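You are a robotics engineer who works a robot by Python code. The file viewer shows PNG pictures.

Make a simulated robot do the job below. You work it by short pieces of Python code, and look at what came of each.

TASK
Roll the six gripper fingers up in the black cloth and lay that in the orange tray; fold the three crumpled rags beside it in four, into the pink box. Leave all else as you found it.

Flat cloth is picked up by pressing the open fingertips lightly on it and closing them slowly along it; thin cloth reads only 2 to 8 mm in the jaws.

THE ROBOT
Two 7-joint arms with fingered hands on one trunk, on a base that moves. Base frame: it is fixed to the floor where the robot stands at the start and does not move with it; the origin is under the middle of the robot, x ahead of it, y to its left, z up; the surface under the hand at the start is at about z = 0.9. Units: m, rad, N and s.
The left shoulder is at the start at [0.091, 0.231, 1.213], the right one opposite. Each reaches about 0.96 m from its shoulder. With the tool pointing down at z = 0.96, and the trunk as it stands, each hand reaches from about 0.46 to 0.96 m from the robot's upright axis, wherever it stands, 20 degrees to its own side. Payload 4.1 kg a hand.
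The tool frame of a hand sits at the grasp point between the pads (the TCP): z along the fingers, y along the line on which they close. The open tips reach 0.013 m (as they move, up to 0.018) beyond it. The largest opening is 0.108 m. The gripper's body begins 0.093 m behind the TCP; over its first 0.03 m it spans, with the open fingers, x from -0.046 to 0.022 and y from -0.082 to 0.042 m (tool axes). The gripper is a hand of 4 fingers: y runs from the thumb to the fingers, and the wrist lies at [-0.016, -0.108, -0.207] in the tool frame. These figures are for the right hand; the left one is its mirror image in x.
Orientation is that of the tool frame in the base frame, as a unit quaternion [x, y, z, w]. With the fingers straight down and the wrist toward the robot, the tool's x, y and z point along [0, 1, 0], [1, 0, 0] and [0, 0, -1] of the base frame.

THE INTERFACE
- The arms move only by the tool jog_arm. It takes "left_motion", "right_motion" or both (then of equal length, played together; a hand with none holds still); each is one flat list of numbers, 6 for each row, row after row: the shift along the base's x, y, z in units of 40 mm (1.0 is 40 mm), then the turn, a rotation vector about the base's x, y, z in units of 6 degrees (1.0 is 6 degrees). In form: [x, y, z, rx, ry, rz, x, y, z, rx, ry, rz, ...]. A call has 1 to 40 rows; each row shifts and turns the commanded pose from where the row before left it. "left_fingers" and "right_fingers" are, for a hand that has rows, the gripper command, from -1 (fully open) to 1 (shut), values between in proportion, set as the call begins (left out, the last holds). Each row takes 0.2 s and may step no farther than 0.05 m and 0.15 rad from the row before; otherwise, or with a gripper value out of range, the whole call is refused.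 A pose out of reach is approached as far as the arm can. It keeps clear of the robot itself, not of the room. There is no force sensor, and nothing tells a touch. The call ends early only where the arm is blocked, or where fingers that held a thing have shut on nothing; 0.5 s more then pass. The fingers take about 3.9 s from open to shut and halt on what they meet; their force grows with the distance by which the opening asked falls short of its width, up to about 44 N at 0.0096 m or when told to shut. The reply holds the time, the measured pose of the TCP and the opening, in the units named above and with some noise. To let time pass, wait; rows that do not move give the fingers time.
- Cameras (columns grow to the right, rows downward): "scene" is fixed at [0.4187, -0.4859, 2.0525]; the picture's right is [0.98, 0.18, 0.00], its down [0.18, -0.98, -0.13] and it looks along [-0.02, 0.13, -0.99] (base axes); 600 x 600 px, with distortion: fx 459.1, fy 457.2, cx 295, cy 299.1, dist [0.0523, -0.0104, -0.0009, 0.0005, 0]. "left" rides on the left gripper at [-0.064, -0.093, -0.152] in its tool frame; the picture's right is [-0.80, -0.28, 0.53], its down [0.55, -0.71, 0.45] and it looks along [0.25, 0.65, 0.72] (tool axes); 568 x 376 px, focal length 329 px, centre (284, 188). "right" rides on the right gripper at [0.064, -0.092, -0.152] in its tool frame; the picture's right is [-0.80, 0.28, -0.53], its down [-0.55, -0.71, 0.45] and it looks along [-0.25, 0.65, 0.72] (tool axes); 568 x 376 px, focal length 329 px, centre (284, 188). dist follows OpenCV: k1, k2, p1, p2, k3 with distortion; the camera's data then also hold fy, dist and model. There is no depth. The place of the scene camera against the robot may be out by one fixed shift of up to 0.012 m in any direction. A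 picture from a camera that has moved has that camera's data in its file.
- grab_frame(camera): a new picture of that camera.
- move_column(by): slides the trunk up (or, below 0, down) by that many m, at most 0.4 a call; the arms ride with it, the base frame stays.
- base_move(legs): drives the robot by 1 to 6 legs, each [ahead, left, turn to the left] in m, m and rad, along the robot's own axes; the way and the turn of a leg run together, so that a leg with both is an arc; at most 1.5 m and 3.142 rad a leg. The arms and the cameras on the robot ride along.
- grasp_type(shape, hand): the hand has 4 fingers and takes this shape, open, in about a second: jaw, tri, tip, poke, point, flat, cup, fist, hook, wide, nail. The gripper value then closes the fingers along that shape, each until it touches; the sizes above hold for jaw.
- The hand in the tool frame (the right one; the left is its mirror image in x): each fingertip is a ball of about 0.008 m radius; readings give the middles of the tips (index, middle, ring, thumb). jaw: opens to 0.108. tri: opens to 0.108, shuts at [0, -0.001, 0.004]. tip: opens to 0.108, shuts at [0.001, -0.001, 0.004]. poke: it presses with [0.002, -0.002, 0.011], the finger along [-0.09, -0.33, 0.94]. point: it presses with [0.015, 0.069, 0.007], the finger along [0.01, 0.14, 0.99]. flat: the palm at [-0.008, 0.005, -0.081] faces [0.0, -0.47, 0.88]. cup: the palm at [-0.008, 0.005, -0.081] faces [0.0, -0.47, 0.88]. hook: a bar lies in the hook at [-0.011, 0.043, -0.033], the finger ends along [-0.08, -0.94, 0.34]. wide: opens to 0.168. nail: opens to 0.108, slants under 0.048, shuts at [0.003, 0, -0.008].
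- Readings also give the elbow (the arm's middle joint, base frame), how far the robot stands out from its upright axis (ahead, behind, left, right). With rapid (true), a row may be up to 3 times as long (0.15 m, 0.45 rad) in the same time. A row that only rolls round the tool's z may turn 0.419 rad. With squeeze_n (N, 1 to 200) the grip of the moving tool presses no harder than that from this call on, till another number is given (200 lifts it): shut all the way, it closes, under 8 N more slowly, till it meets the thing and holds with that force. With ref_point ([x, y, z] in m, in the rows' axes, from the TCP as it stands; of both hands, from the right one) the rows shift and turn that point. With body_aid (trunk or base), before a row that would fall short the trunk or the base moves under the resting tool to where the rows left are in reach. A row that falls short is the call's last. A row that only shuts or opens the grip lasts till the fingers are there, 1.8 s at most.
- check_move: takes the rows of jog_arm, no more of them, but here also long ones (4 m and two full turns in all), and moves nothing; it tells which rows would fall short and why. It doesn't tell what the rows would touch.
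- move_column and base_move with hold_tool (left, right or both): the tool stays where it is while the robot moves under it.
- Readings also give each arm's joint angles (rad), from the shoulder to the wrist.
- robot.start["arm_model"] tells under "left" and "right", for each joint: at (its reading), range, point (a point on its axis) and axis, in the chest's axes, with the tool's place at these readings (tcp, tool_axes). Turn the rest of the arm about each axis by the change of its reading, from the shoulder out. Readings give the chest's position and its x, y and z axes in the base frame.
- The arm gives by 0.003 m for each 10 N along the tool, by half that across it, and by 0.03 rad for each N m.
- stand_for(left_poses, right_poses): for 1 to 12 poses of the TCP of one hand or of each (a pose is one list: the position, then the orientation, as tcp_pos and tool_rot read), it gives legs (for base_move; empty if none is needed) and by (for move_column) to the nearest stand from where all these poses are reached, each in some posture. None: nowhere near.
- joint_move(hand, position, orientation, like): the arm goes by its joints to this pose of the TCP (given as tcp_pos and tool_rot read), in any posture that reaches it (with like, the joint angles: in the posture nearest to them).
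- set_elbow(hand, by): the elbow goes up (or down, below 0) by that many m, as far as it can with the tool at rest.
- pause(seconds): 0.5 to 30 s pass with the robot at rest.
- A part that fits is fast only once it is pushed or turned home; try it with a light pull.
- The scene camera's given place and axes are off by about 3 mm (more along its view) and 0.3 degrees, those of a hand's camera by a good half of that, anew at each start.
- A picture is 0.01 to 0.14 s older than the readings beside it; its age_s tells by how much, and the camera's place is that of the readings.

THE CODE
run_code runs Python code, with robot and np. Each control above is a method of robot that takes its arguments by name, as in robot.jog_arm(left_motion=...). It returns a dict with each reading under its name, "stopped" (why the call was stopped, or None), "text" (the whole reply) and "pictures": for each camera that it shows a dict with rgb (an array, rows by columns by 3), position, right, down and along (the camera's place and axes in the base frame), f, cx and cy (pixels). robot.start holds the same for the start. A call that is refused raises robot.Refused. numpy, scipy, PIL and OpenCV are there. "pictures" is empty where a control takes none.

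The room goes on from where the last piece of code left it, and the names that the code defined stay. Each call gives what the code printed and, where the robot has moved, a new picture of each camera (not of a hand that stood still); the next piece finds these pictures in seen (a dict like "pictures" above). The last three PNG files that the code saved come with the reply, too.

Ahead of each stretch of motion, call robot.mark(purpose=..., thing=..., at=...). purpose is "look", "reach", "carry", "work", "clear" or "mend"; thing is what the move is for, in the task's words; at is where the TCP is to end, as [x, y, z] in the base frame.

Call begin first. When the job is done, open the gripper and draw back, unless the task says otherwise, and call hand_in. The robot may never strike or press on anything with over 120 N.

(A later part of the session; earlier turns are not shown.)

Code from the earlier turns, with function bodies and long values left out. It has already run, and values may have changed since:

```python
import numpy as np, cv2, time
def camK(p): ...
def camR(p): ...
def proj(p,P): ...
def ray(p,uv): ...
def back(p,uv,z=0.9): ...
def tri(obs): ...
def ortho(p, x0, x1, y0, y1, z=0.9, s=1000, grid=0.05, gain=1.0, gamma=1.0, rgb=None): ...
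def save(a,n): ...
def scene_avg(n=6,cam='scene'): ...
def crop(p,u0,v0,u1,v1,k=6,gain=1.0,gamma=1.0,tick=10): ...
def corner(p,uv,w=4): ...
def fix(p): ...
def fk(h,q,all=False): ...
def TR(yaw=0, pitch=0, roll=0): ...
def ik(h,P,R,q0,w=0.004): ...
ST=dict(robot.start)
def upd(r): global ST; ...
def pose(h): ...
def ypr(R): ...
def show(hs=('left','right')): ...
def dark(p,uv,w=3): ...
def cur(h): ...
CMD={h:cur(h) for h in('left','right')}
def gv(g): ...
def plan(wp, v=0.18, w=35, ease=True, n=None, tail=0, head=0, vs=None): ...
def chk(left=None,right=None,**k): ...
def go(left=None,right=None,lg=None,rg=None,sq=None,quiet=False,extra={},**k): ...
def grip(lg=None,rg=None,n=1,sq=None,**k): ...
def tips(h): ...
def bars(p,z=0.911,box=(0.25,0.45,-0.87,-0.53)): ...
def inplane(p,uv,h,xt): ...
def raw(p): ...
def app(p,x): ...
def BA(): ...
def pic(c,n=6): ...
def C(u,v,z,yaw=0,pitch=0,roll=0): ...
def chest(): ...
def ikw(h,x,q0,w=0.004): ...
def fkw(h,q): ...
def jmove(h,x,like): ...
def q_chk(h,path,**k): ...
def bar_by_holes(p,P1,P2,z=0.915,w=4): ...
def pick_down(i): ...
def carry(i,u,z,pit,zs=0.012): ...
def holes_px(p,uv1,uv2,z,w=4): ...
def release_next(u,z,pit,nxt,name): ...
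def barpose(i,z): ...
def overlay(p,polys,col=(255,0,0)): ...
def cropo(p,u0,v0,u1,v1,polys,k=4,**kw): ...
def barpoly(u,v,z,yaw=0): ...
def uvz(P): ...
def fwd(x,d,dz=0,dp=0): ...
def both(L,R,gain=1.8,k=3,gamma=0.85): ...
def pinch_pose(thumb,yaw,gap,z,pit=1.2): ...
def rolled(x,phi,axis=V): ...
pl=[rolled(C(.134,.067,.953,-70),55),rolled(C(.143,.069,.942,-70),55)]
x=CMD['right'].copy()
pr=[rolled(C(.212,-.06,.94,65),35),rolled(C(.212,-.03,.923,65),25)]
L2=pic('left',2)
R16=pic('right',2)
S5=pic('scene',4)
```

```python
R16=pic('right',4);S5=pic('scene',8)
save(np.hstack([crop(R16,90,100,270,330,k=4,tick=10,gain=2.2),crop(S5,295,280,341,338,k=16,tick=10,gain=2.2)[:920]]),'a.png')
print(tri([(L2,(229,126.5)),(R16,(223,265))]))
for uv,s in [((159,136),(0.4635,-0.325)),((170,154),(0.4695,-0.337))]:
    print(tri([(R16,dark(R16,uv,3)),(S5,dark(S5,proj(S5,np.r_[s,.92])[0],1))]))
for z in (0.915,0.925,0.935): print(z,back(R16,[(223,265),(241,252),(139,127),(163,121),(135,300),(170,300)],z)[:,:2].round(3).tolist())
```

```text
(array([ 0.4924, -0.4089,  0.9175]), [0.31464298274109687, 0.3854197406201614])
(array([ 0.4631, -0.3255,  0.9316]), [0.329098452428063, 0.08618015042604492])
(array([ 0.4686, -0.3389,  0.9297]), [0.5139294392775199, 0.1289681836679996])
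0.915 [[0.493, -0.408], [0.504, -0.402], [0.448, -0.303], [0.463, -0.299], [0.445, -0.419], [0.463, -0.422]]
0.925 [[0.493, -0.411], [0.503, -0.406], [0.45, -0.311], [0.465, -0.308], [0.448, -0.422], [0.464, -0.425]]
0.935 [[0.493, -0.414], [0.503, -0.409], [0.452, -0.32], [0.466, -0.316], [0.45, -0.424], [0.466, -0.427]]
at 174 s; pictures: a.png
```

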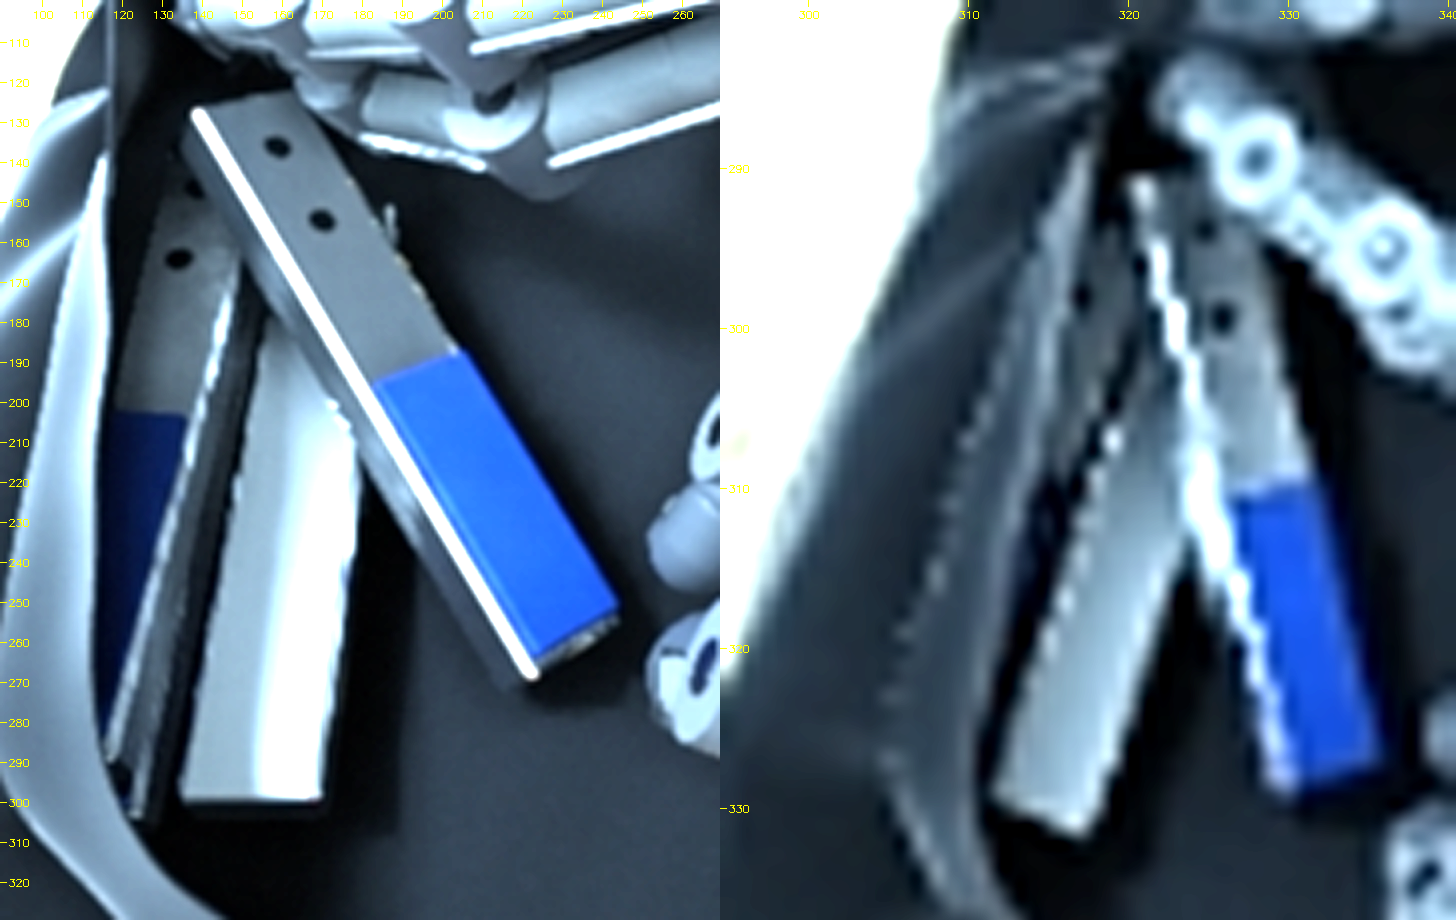

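```python
CMD['left']=cur('left');CMD['right']=cur('right')
x=CMD['left']
for yw in(-75,-85,-95):
    a=pinch_pose((0.620,-0.282),yw,0.05,0.975,0); b=a.copy(); b[2]=0.9125
    pl=[x+[0.001,0,0.001,0,0,0],rolled(C(.17,.075,.965,-70),50),a,b,fwd(b,0.016)]
    print(yw,q_chk('left',pl,vs=[.003,.06,.1,.06,.02],w=25))
g=np.array([0.4795,-0.3625,0.9265,23.5,0,0])
for mid in ([0.51,-0.40,0.975,45,5,10],[0.51,-0.40,0.985,45,20,5],[0.51,-0.40,0.985,45,25,10],[0.51,-0.41,0.99,55,25,15]):
    pr=[CMD['right']+[0.003,0,0.025,0,0,0],mid,g+[0,0,0.04,0,0,0],g,g+[0,0,0.02,0,0,0],C(.14,0,.945,0,-20)]
    print(mid,q_chk('right',pr,v=0.07,w=22))
for q0 in (ST['right_joint angles'],[1.9,0.55,-2.1,2.1,0.86,-1.1,2.4]):
    print(ikw('right',g,q0)[:2])
```

```text
-75 (26, 'every row is in reach')
-85 (26, 'every row is in reach')
-95 (26, 'every row is in reach')
[0.51, -0.4, 0.975, 45, 5, 10] (27, 'every row is in reach')
[0.51, -0.4, 0.985, 45, 20, 5] (31, 'every row is in reach')
[0.51, -0.4, 0.985, 45, 25, 10] (33, 'every row is in reach')
[0.51, -0.41, 0.99, 55, 25, 15] (34, 'every row is in reach')
(array([ 1.3057,  0.7246, -1.422 ,  2.0353,  0.7281, -1.2086,  1.3524]), np.float64(1.8734952053198217e-05))
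(array([ 1.3057,  0.7246, -1.422 ,  2.0353,  0.7281, -1.2086,  1.3524]), np.float64(1.8734957535428054e-05))
at 174 s; pictures: scene
```

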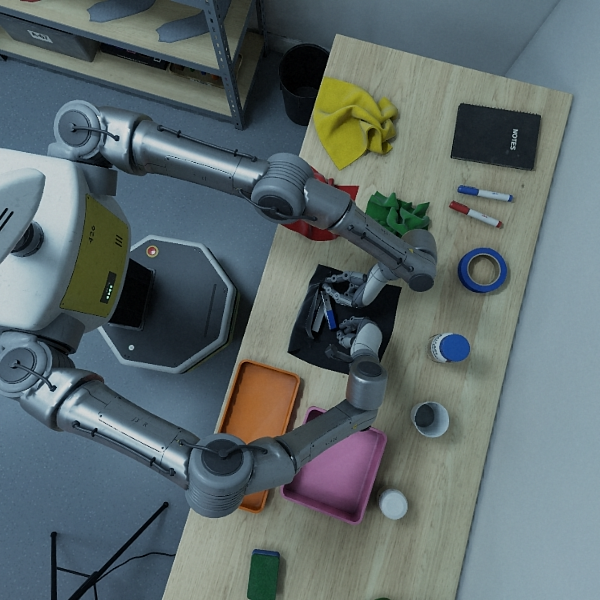

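```python
robot.mark(purpose='clear',thing='near edge of the black cloth',at=[0.62,-0.265,1.0])
x=CMD['left']
go(left=[x+[0.001,0,0.0015,0,0,0],rolled(C(.17,.075,.965,-70),50)],lg=0.014,vs=[.003,.06])
robot.mark(purpose='mend',thing='gripper finger dragged off the pile',at=g[:3].tolist())
pl=[rolled(C(.21,.095,.99,-74),35),rolled(C(.26,.115,1.0,-78),12),[0.62,-0.27,0.99,-90,0,0]]
pr=[CMD['right']+[0.003,0,0.03,0,0,0],[0.51,-0.405,0.985,45,14,8],g+[0,0,0.05,0,0,0]]
chk(left=pl,right=pr,v=0.08,w=20)
go(left=pl,right=pr,lg=0.05,rg=0.025,v=0.08,w=20)
show()
L2=pic('left',3);R17=pic('right',3);S5=pic('scene',4)
save(np.hstack([crop(L2,100,0,476,376,k=2,tick=20,gain=1.8),crop(R17,100,100,350,376,k=3,tick=20,gain=1.8)[:752]]),'a.png')
```

```text
left [0.4933, -0.2991, 0.9649, -84.0379, -15.501, -48.1236] err [-1.9  1.4 -0.1  0.2 -0.3  0.1] gap 0.0149 t 176.8
20 rows: every row is in reach
left fingertips at the last pose, as now bent (base frame): [[0.609, -0.284, 0.986], [0.628, -0.284, 0.987], [0.645, -0.261, 1.051], [0.618, -0.253, 0.988]]
right fingertips at the last pose, as now bent (base frame): [[0.485, -0.351, 0.971], [0.492, -0.368, 0.972], [0.483, -0.391, 1.036], [0.47, -0.366, 0.973]]
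  left [0.6181, -0.2682, 0.9899, -90.0, 0.1146, 0.0] err [-1.9  1.8 -0.1  0.   0.1  0. ] gap 0.0467 t 181.9
  right [0.4796, -0.3615, 0.9759, 23.5727, 0.1917, 0.1255] err [ 0.1  1.  -0.6  0.1  0.2  0.1] gap 0.024 t 181.9
left [0.6181, -0.2682, 0.9899] [-90.    0.1   0. ] gap 0.0467 q [1.916, 0.436, -2.452, 0.784, -2.859, -1.129, -1.588] elb [0.317, -0.14, 1.327]
right [0.4796, -0.3615, 0.9759] [23.6  0.2  0.1] gap 0.024 q [2.22, 0.555, -2.482, 2.018, 0.492, -0.401, 2.327] elb [0.266, -0.613, 1.443]
t 181.9 stopped None base [-0.1388, -0.3758, 0.009] chest [-0.132, -0.3755, 1.1881]
at 182 s; pictures: scene, right, left, a.png
```

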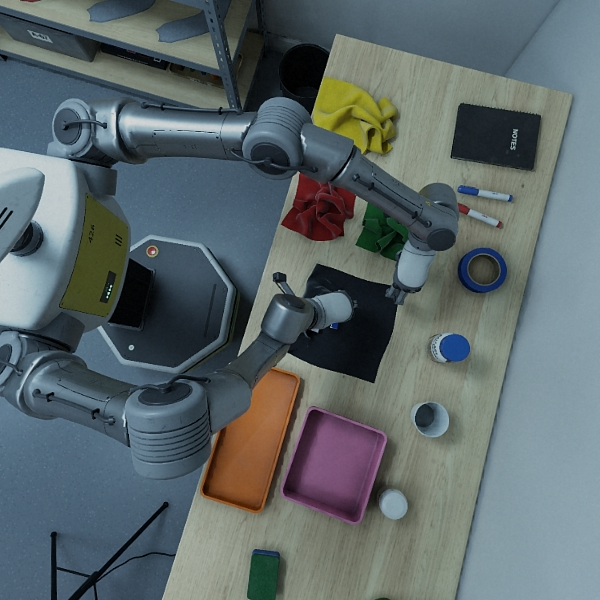

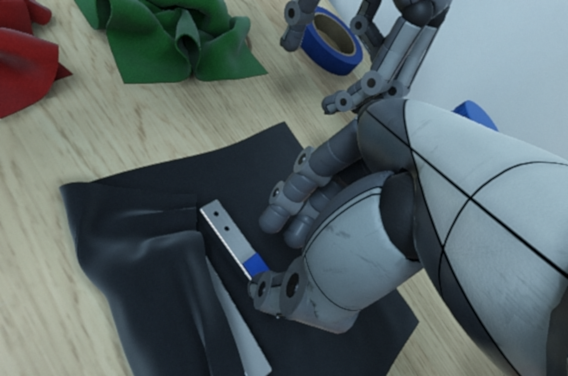

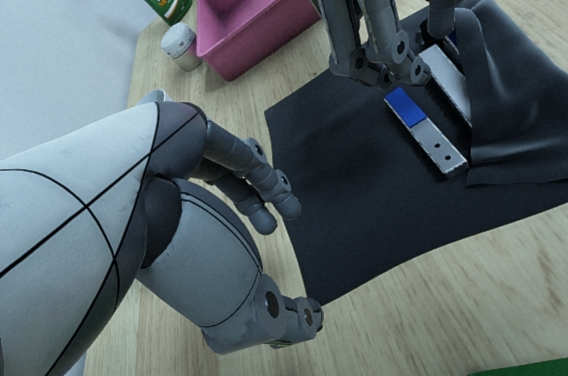

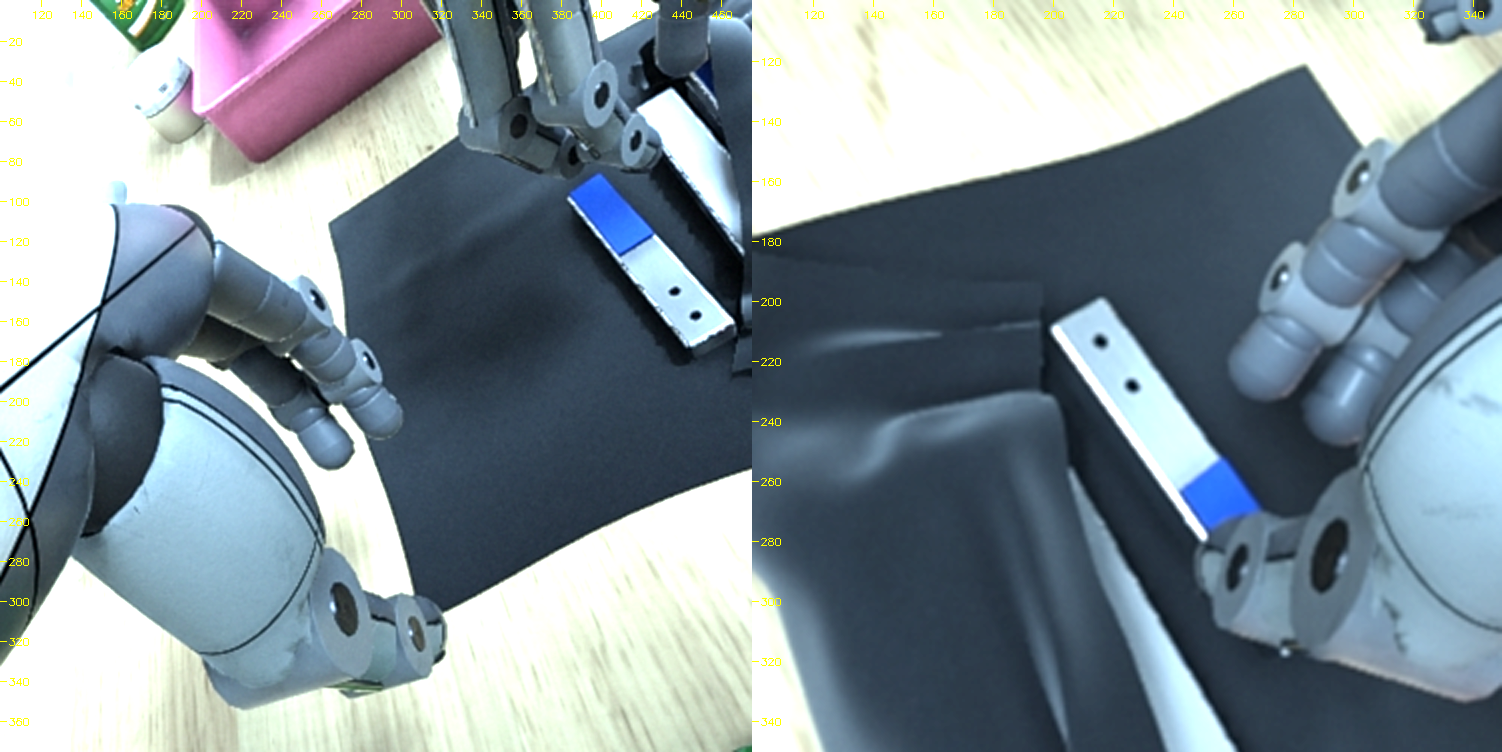

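```python
h1=tri([(L2,dark(L2,(447,157),3)),(R17,dark(R17,(215.5,213),3))]);h2=tri([(L2,dark(L2,(436,144.5),3)),(R17,dark(R17,(226,228),3))]);print(h1,h2)
d=h2[0]-h1[0];d/=np.linalg.norm(d);print((h1[0]+h2[0])/2+d*0.0335,np.degrees(np.arctan2(d[1],d[0]))+90)
save(np.hstack([ortho(p,0.38,0.54,-0.52,-0.24,z=0.914,s=3000,grid=0.02,gain=2.2,gamma=0.8) for p in(L2,R17)]),'a.png')
save(crop(L2,400,0,568,200,k=5,gain=2.2),'b.png')
```

```text
(array([ 0.5038, -0.315 ,  0.9116]), [0.20956278021473299, 0.19959514875536086]) (array([ 0.5032, -0.329 ,  0.9115]), [0.14634890040002896, 0.14989240026480288])
[ 0.5021 -0.3555  0.9114] -2.4554171479806826
at 182 s; pictures: a.png, b.png
```

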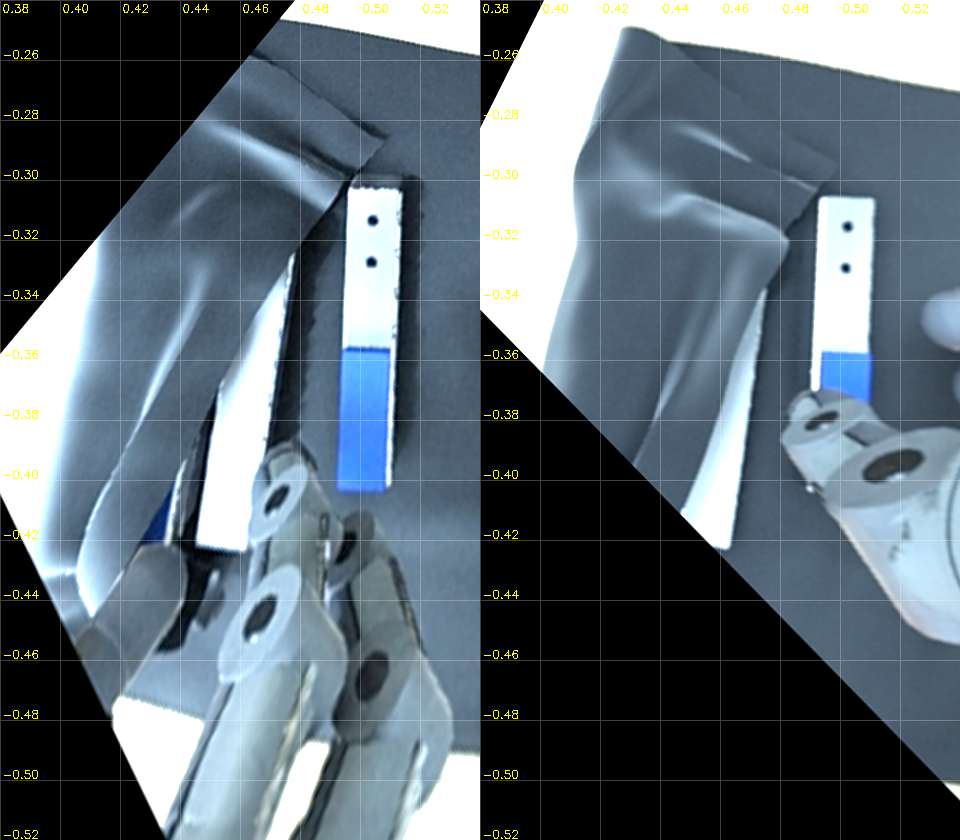

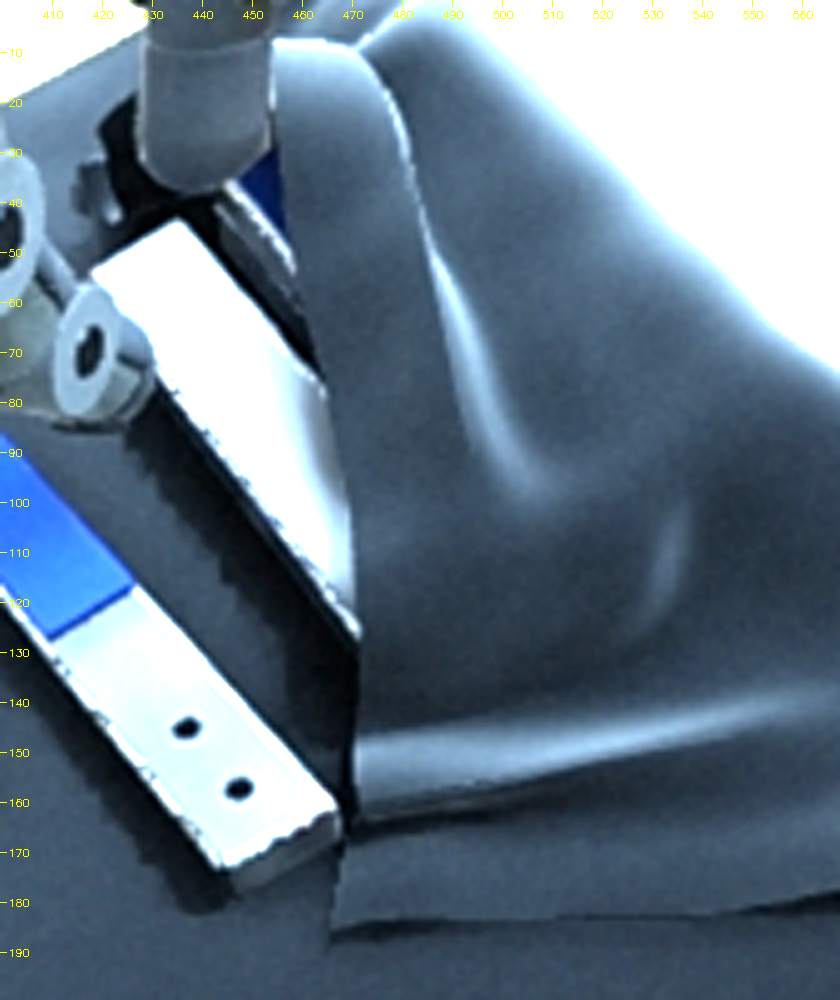

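```python
print([uvz(p) for p in back(R16,[(147,175),(117,285)],0.9245)])
print([uvz(p) for p in back(R16,[(135,300),(169,300),(179,215)],0.9145)])
print([uvz(p) for p in back(L2,[(417.5,54),(435,43),(470,126)],0.914)])
print(uvz(tri([(L2,(417.5,54)),(R17,(271,371))])[0]),tri([(L2,(417.5,54)),(R17,(271,371))])[1])
bc=np.array([0.5021,-0.3555]);ya=-2.5
gp=bc+0.031*np.array([np.sin(np.radians(ya)),-np.cos(np.radians(ya))])
print(gp)
pr=[[gp[0],gp[1],0.955,ya,1.5,0],[gp[0],gp[1],0.9148,ya,1.5,0]]
print(q_chk('right',pr+[[gp[0],gp[1],0.94,ya,1.5,0],C(.158,-.075,.94),C(.146,-.055,.93)],v=0.06,w=18))
```

```text
[array([0.1355, 0.0222, 0.9245]), array([ 0.1287, -0.0432,  0.9245])]
[array([ 0.1357, -0.049 ,  0.9145]), array([ 0.153 , -0.0499,  0.9145]), array([ 0.1545, -0.0002,  0.9145])]
[array([ 0.1526, -0.0511,  0.914 ]), array([ 0.136 , -0.0515,  0.914 ]), array([0.1559, 0.0475, 0.914 ])]
[ 0.1526 -0.0508  0.9142] [0.13809511491913823, 0.16572310705642054]
[ 0.5007 -0.3865]
(22, 'every row is in reach')
at 182 s; pictures: scene
```

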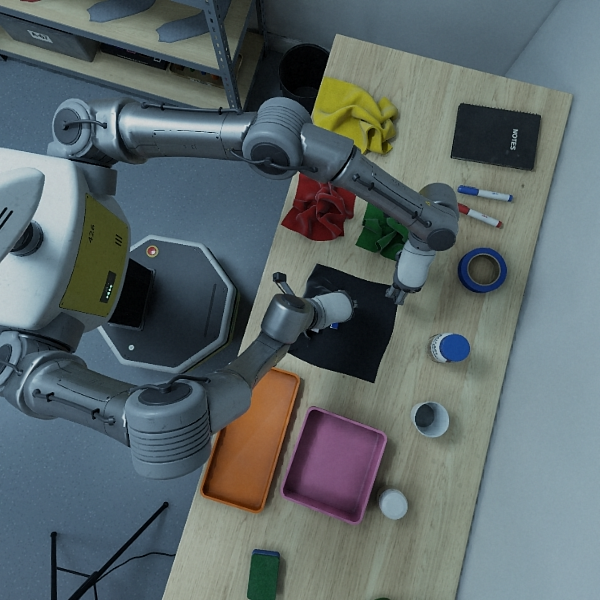

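```python
CMD['right']=cur('right')
go(right=[[gp[0]+0.0003,gp[1],0.965,ya+4,1.5,0],[gp[0]+0.0003,gp[1],0.94,ya,1.5,0]],v=0.06,w=16)
CMD['right']=cur('right')
go(right=[[gp[0]+0.0003,gp[1],0.9146,ya,1.5,0]],v=0.04)
grip(rg=0,sq=14)
print(ST['right_fingertips'])
go(right=[[gp[0],gp[1]-0.002,0.931,ya,1.5,0],C(.163,-.072,.9315,-2,1.5)],vs=[.04,.05])
L2=pic('left',3);R17=pic('right',3)
save(np.hstack([crop(L2,350,0,568,200,k=4,gain=2.2),crop(R17,120,130,340,330,k=4,gain=2.2)]),'b.png')
```

```text
right [0.501, -0.3862, 0.9405, -2.513, 1.3797, -0.0508] err [-0.   0.3  0.5 -0.  -0.1 -0.1] gap 0.024 t 184.3
  right [0.5011, -0.3881, 0.9147, -2.4302, 1.3787, -0.0518] err [ 0.1 -1.6  0.1  0.1 -0.1 -0.1] gap 0.024 t 186.2
  grip right [0.5009, -0.388, 0.9145, -2.4302, 1.3787, -0.0518] gap 0.0143 t 187.7 
[[0.0101, 0.0142, 0.0044], [-0.0097, 0.0144, 0.0028], [-0.0267, -0.0076, -0.066], [-0.0001, -0.0151, 0.0029]]
  right [0.4697, -0.4468, 0.9316, -9.4081, 1.6144, 0.1328] err [ 0.3 -1.4  0.1 -0.   0.1  0.1] gap 0.0132 t 190.2
at 190 s; pictures: scene, right, b.png
```

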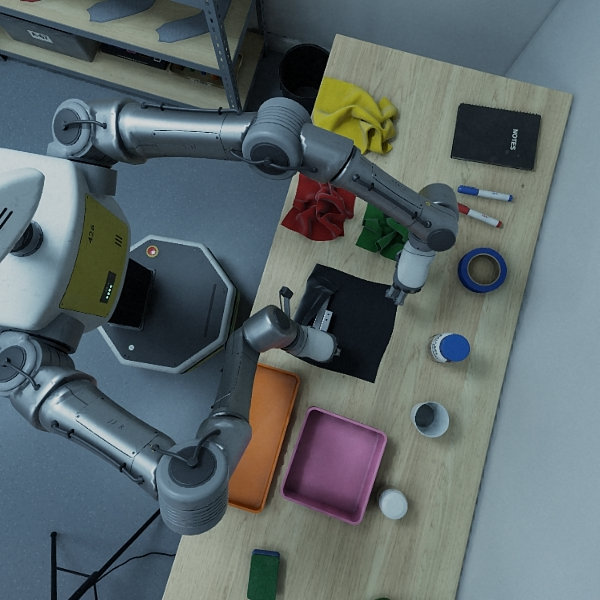

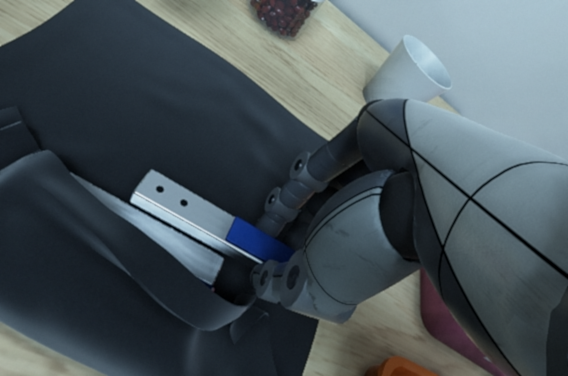

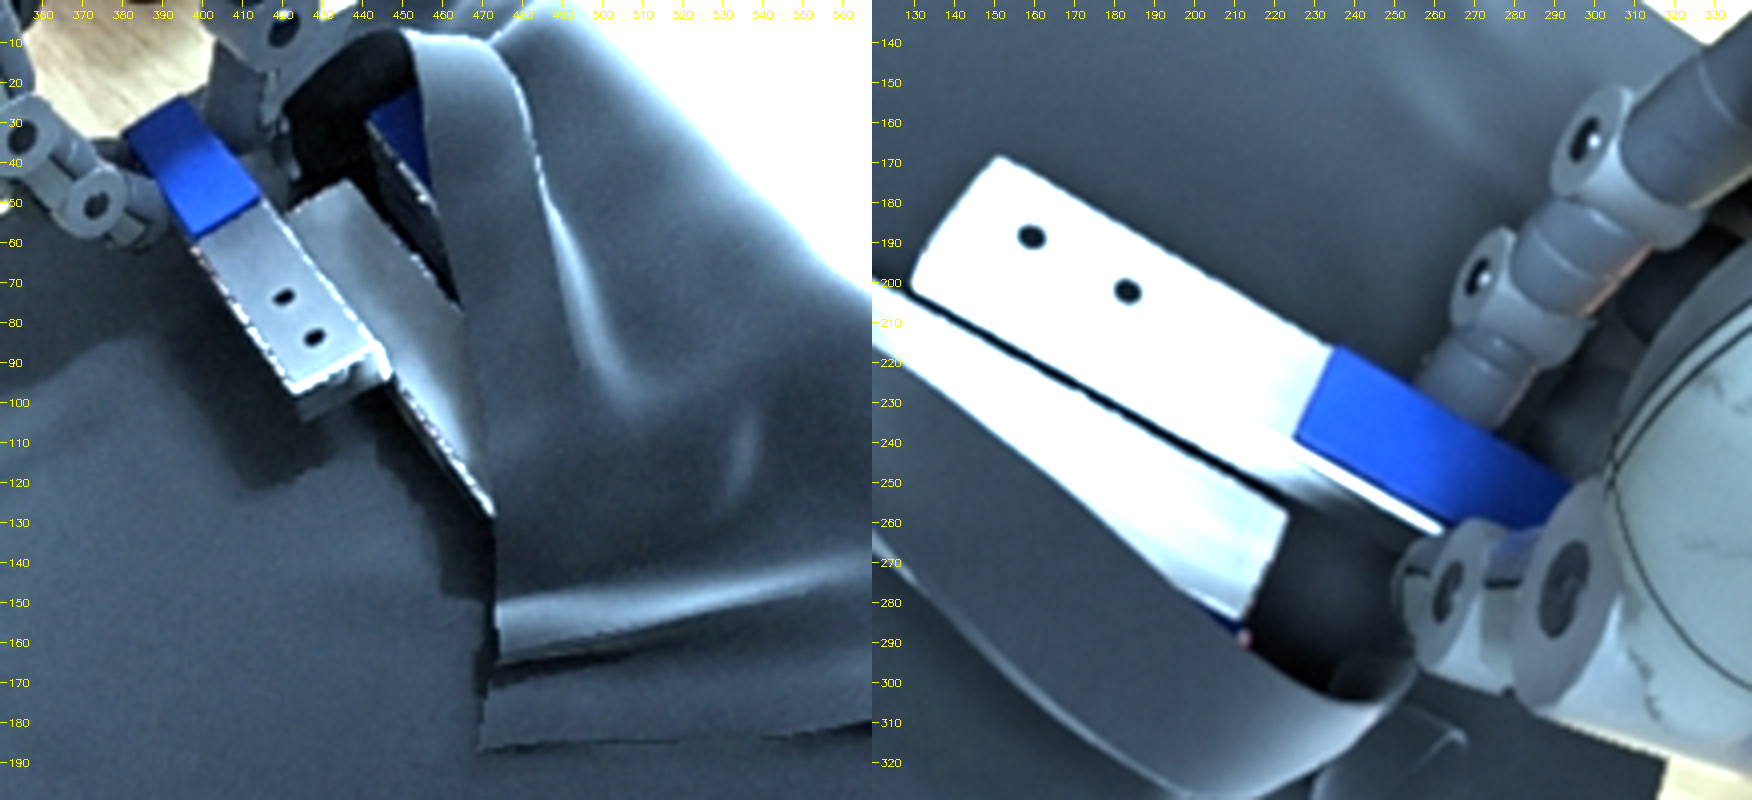

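```python
h1=tri([(L2,dark(L2,(428,84),2)),(R17,dark(R17,(159,188),4))]);h2=tri([(L2,dark(L2,(420,73.5),2)),(R17,dark(R17,(183,202),4))])
print(uvz(h1[0]),uvz(h2[0]),h1[1],uvz(cur('right')))
CMD['right']=cur('right')
go(right=[C(.156,-.064,.9295,-3,1.5),C(.1445,-.056,.9285,-4,1.5)],v=0.025)
L2=pic('left',3);R17=pic('right',3)
save(np.hstack([crop(L2,350,0,568,200,k=4,gain=2.0),crop(R17,120,130,340,330,k=4,gain=1.6)]),'b.png')
```

```text
[ 0.1637 -0.      0.9272] [ 0.1637 -0.014   0.9276] [0.29340138153808054, 0.4487126304798271] [ 0.1635 -0.0734  0.9316]
  right [0.4531, -0.4264, 0.9285, -11.6943, 1.5571, -0.085] err [ 0.   0.7  0.  -0.3  0.1 -0.1] gap 0.0132 t 192.1
at 192 s; pictures: scene, right, b.png
```

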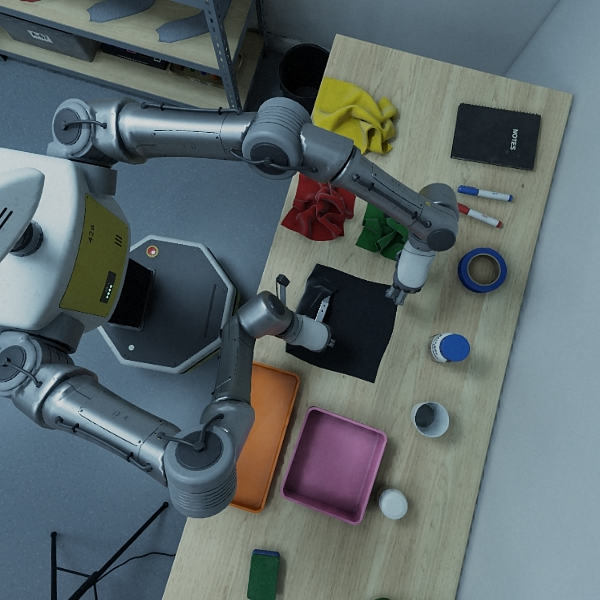

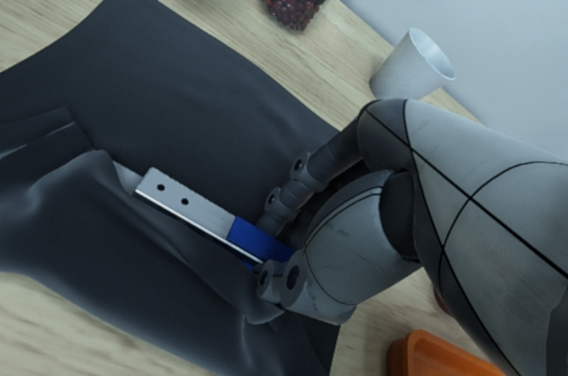

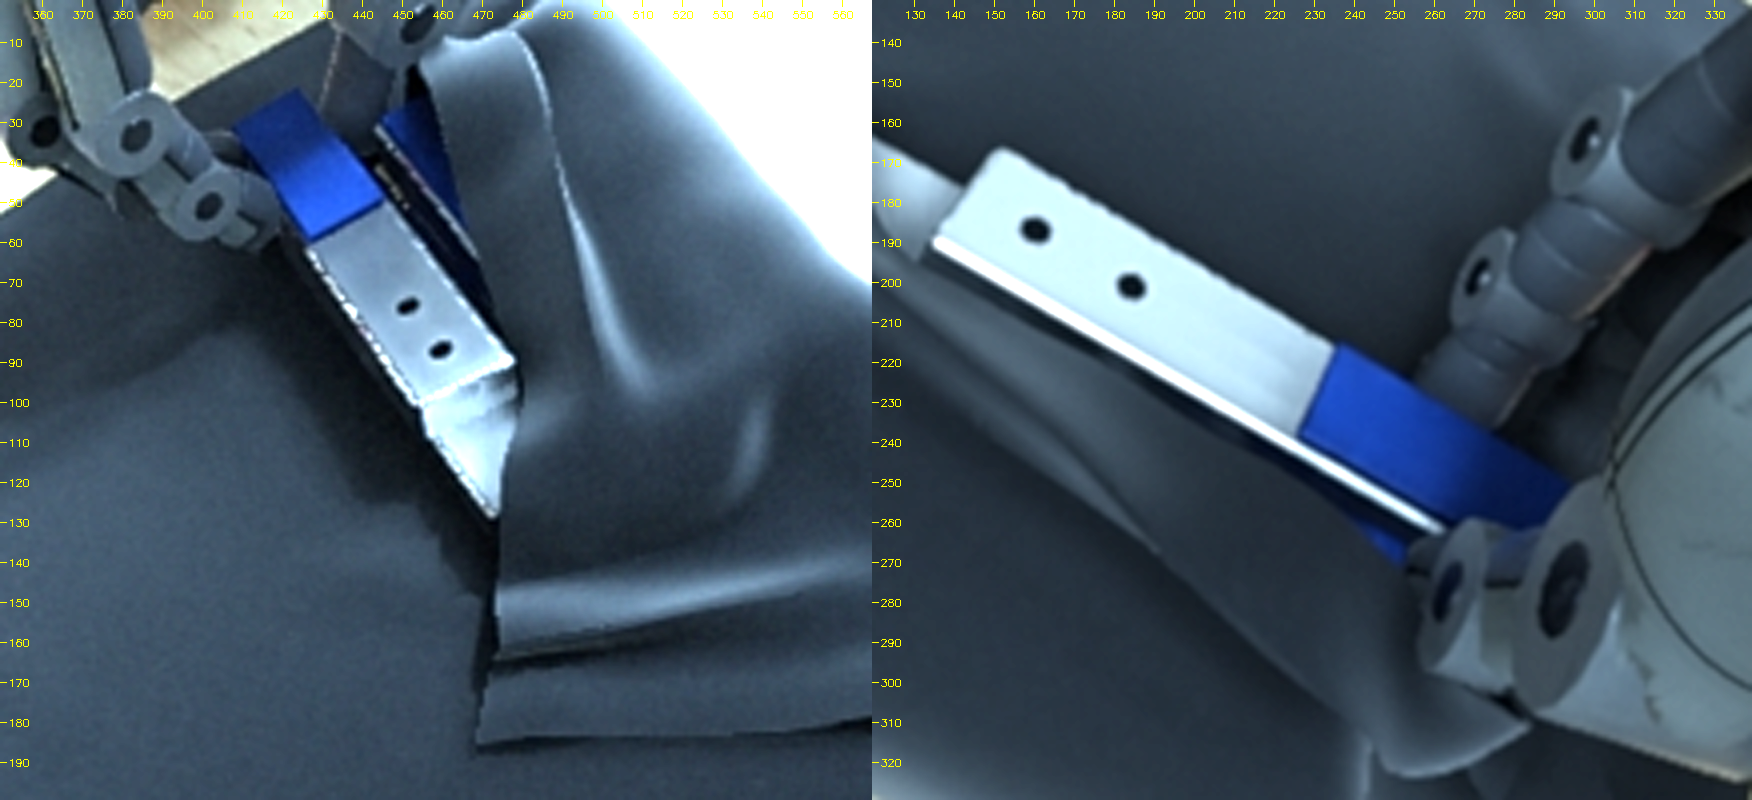

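```python
robot.mark(purpose='clear',thing='gripper finger',at=C(.15,-.058,0.96)[:3].tolist())
go(right=[C(.1465,-.056,.9283,-4,1.5)],rg=0.022,n=3,tail=1)
robot.mark(purpose='reach',thing='far corners of the black cloth',at=[0.60,-0.47,0.913])
pr=[C(.148,-.057,.96,-4,1.5),[0.53,-0.46,0.99,30,3,0],[0.60,-0.474,0.975,83,0,0]]
print(q_chk('right',pr+[[0.60,-0.474,0.913,83,0,0]],vs=[.05,.1,.1,.05],w=22))
go(right=pr[:1],v=0.05)
go(right=pr[1:],rg=0.05,v=0.1,w=22)
show()
L2=pic('left',3);R17=pic('right',3);S5=pic('scene',4)
save(np.hstack([ortho(p,0.38,0.68,-0.55,-0.23,z=0.902,s=1700,grid=0.02,gain=1.8,gamma=0.8) for p in(L2,R17,S5)]),'a.png')
```

```text
right [0.4547, -0.4274, 0.9278, -11.6922, 1.4124, -0.2629] err [-0.4  0.  -0.5 -0.3 -0.1 -0.3] gap 0.0216 t 193.6
(32, 'every row is in reach')
  right [0.4567, -0.4282, 0.9599, -11.6932, 1.4848, -0.174] err [ 0.3  0.4 -0.1 -0.3 -0.  -0.2] gap 0.0216 t 195.0
  right [0.6, -0.4742, 0.9742, 82.8903, 0.1215, -0.1073] err [ 0.  -0.2 -0.8 -0.1  0.1 -0.1] gap 0.0475 t 200.1
left [0.6182, -0.2694, 0.9905] [-90.    0.1   0.1] gap 0.0467 q [1.918, 0.438, -2.454, 0.791, -2.859, -1.122, -1.59] elb [0.317, -0.14, 1.329]
right [0.6, -0.4742, 0.9742] [82.9  0.1 -0.1] gap 0.0475 q [1.854, 0.695, -2.438, 1.176, 0.232, 0.805, 1.424] elb [0.31, -0.701, 1.328]
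t 200.1 stopped None base [-0.1387, -0.3758, 0.009] chest [-0.1314, -0.3762, 1.1891]
at 200 s; pictures: scene, right, a.png
```

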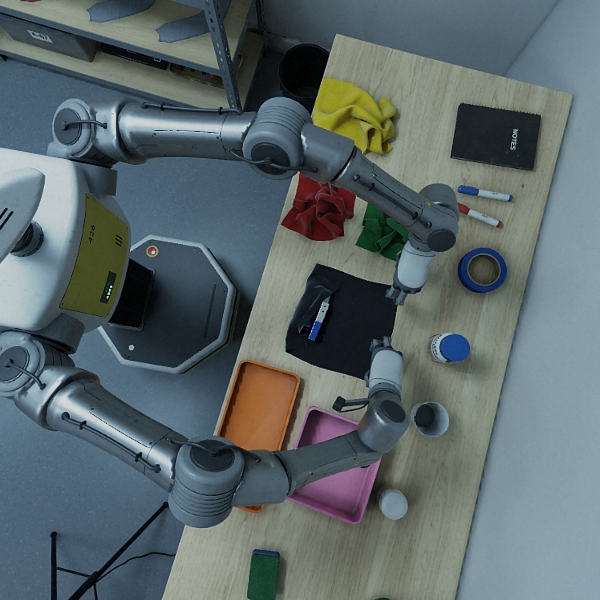

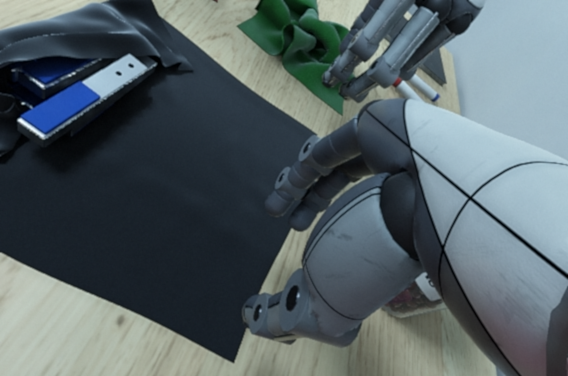

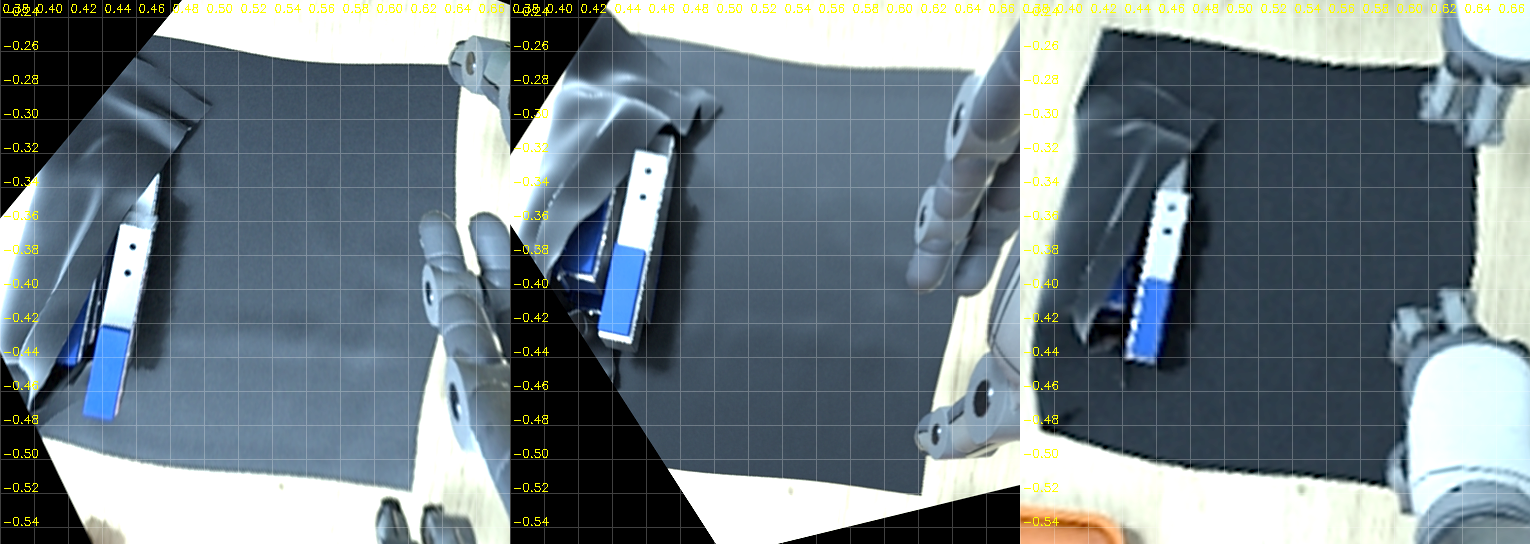

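```python
L2=pic('left',6);R17=pic('right',6);S5=pic('scene',10)
save(np.hstack([crop(L2,400,0,568,200,k=4,gain=2.2),crop(R17,0,0,210,200,k=4,gain=2.2)]),'a.png')
save(ortho(S5,0.36,0.52,-0.51,-0.24,z=0.925,s=3500,grid=0.02,gain=3.5,gamma=0.8),'b.png')
```

```text
at 200 s; pictures: a.png, b.png
```

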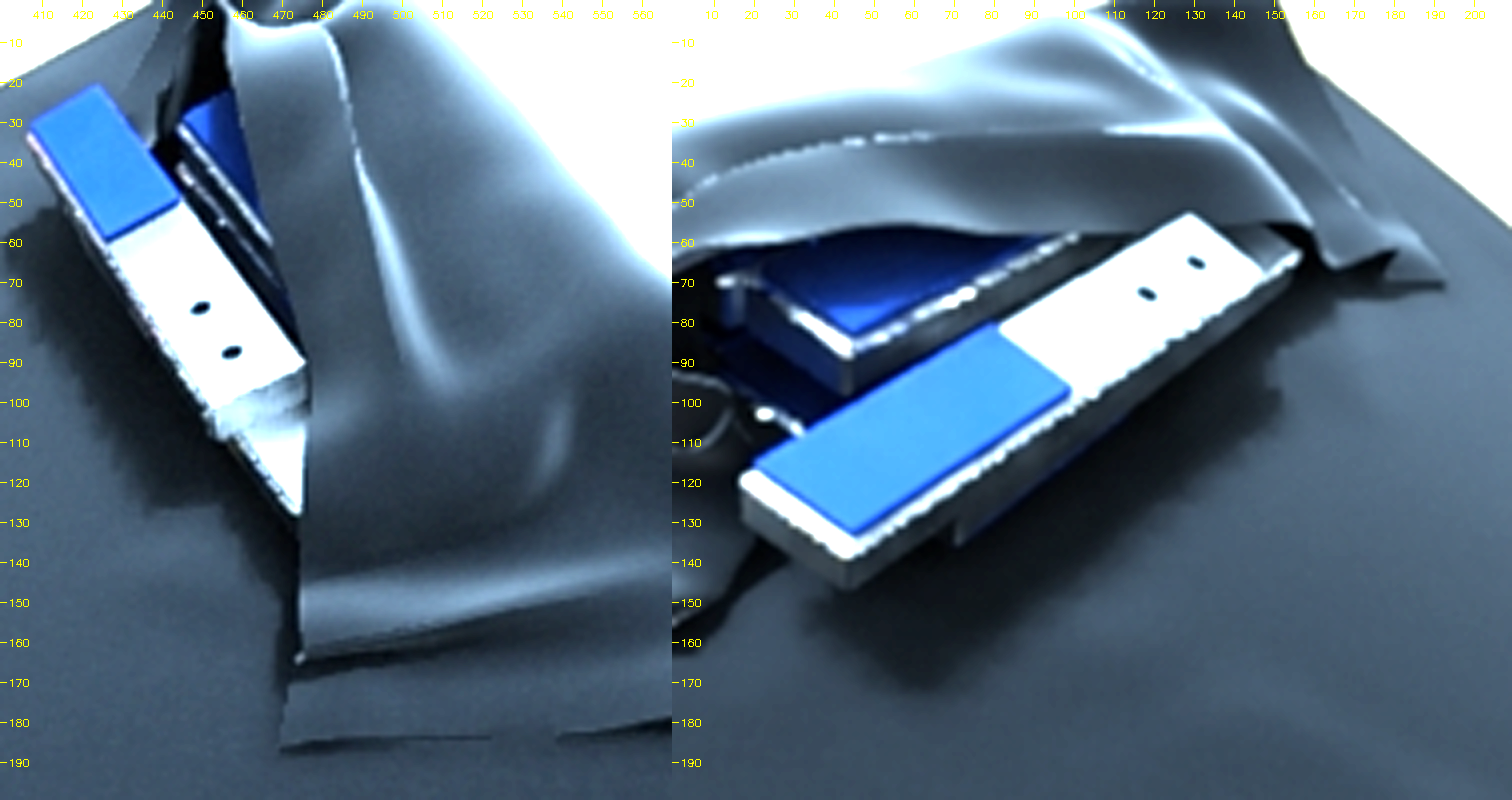

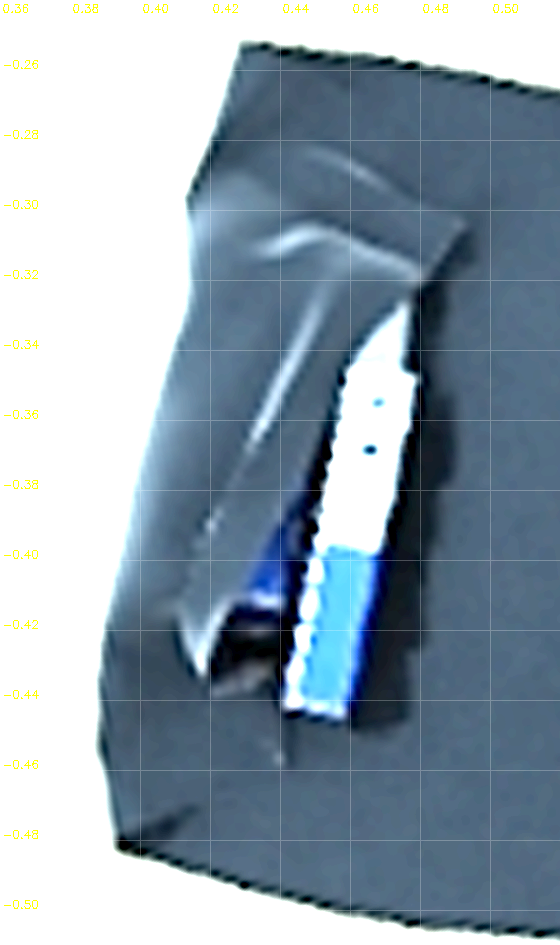

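```python
CMD['left']=cur('left');CMD['right']=cur('right')
a=pinch_pose((0.6315,-0.279),-90,0.043,0.935,0.2); b=pinch_pose((0.6065,-0.508),82,0.043,0.935,0.6)
a2=a.copy();a2[2]=0.9127;b2=b.copy();b2[2]=0.9127
chk(left=[a,a2,fwd(a2,0.021)],right=[b,b2,fwd(b2,0.021)],vs=[.08,.03,.02])
go(left=[a,a2],right=[b,b2],lg=0.043,rg=0.043,vs=[.07,.03])
print(tips('left'),tips('right'))
```

```text
15 rows: every row is in reach
left fingertips at the last pose, as now bent (base frame): [[0.623, -0.361, 0.909], [0.642, -0.361, 0.909], [0.659, -0.321, 0.973], [0.635, -0.296, 0.91]]
right fingertips at the last pose, as now bent (base frame): [[0.608, -0.423, 0.908], [0.627, -0.426, 0.909], [0.639, -0.47, 0.973], [0.612, -0.49, 0.91]]
  left [0.6327, -0.3088, 0.9142, -90.0001, 0.1146, 0.1146] err [ 1.2 -0.3  1.5 -0.  -0.1  0.1] gap 0.0416 t 202.3
  right [0.6106, -0.4786, 0.9141, 82.204, 0.5714, 0.0389] err [-0.   0.2  1.4  0.2 -0.   0. ] gap 0.0418 t 202.3
[[ 0.624  -0.3387  0.9101]
 [ 0.6426 -0.3382  0.9105]
 [ 0.6598 -0.3012  0.974 ]
 [ 0.6353 -0.2798  0.911 ]] [[ 0.6048 -0.4485  0.9097]
 [ 0.6232 -0.4517  0.9106]
 [ 0.6361 -0.4907  0.9728]
 [ 0.6082 -0.508   0.9106]]
at 202 s; pictures: scene, right, left
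```

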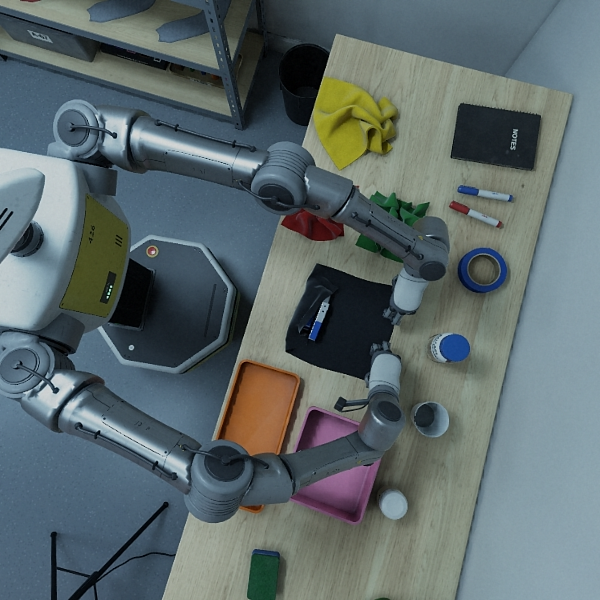

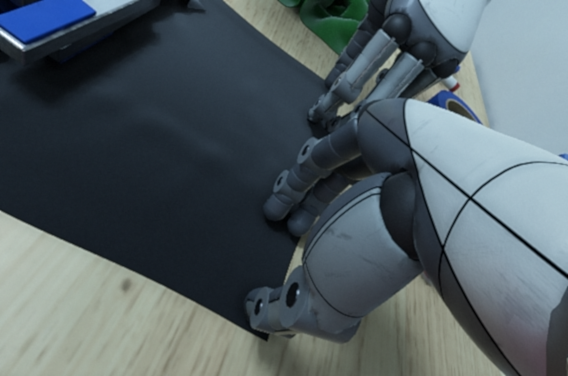

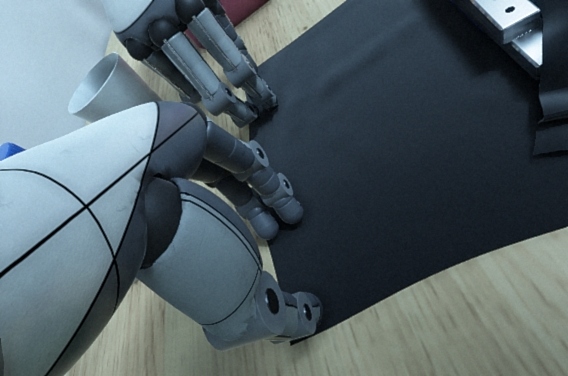

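```python
robot.mark(purpose='work',thing='black cloth: wind the long end over the gripper fingers',at=C(.06,0,0.925)[:3].tolist())
go(left=[fwd(CMD['left'],0.018,-0.0004,0.2)],right=[fwd(CMD['right'],0.018,-0.0004,0.0)],lg=0,rg=0,sq=15,n=8,ease=False,tail=2)
print(ST['left_fingertips'],ST['right_fingertips'])
L2=pic('left',2);R16=pic('right',2)
save(np.hstack([crop(L2,170,80,400,320,k=3,tick=20,gain=2),crop(R16,170,80,400,320,k=3,tick=20,gain=2)]),'a.png')
```

```text
left [0.6324, -0.3262, 0.9146, -90.0, -0.0, 0.1146] err [ 0.9  0.3  2.3  0.  -0.4  0.1] gap 0.0 t 204.7
  right [0.613, -0.4606, 0.9146, 82.0892, 0.5635, 0.1538] err [-0.1  0.4  2.3  0.1 -0.   0.2] gap 0.0 t 204.7
[[-0.0121, 0.0006, 0.0039], [0.0095, 0.0043, 0.0044], [0.0274, -0.0082, -0.0632], [-0.0006, -0.0096, 0.0043]] [[0.0114, 0.0022, 0.0039], [-0.0122, 0.0002, 0.0031], [-0.0269, -0.0067, -0.0625], [0.0014, -0.0092, 0.0037]]
at 205 s; pictures: scene, right, left, a.png
```

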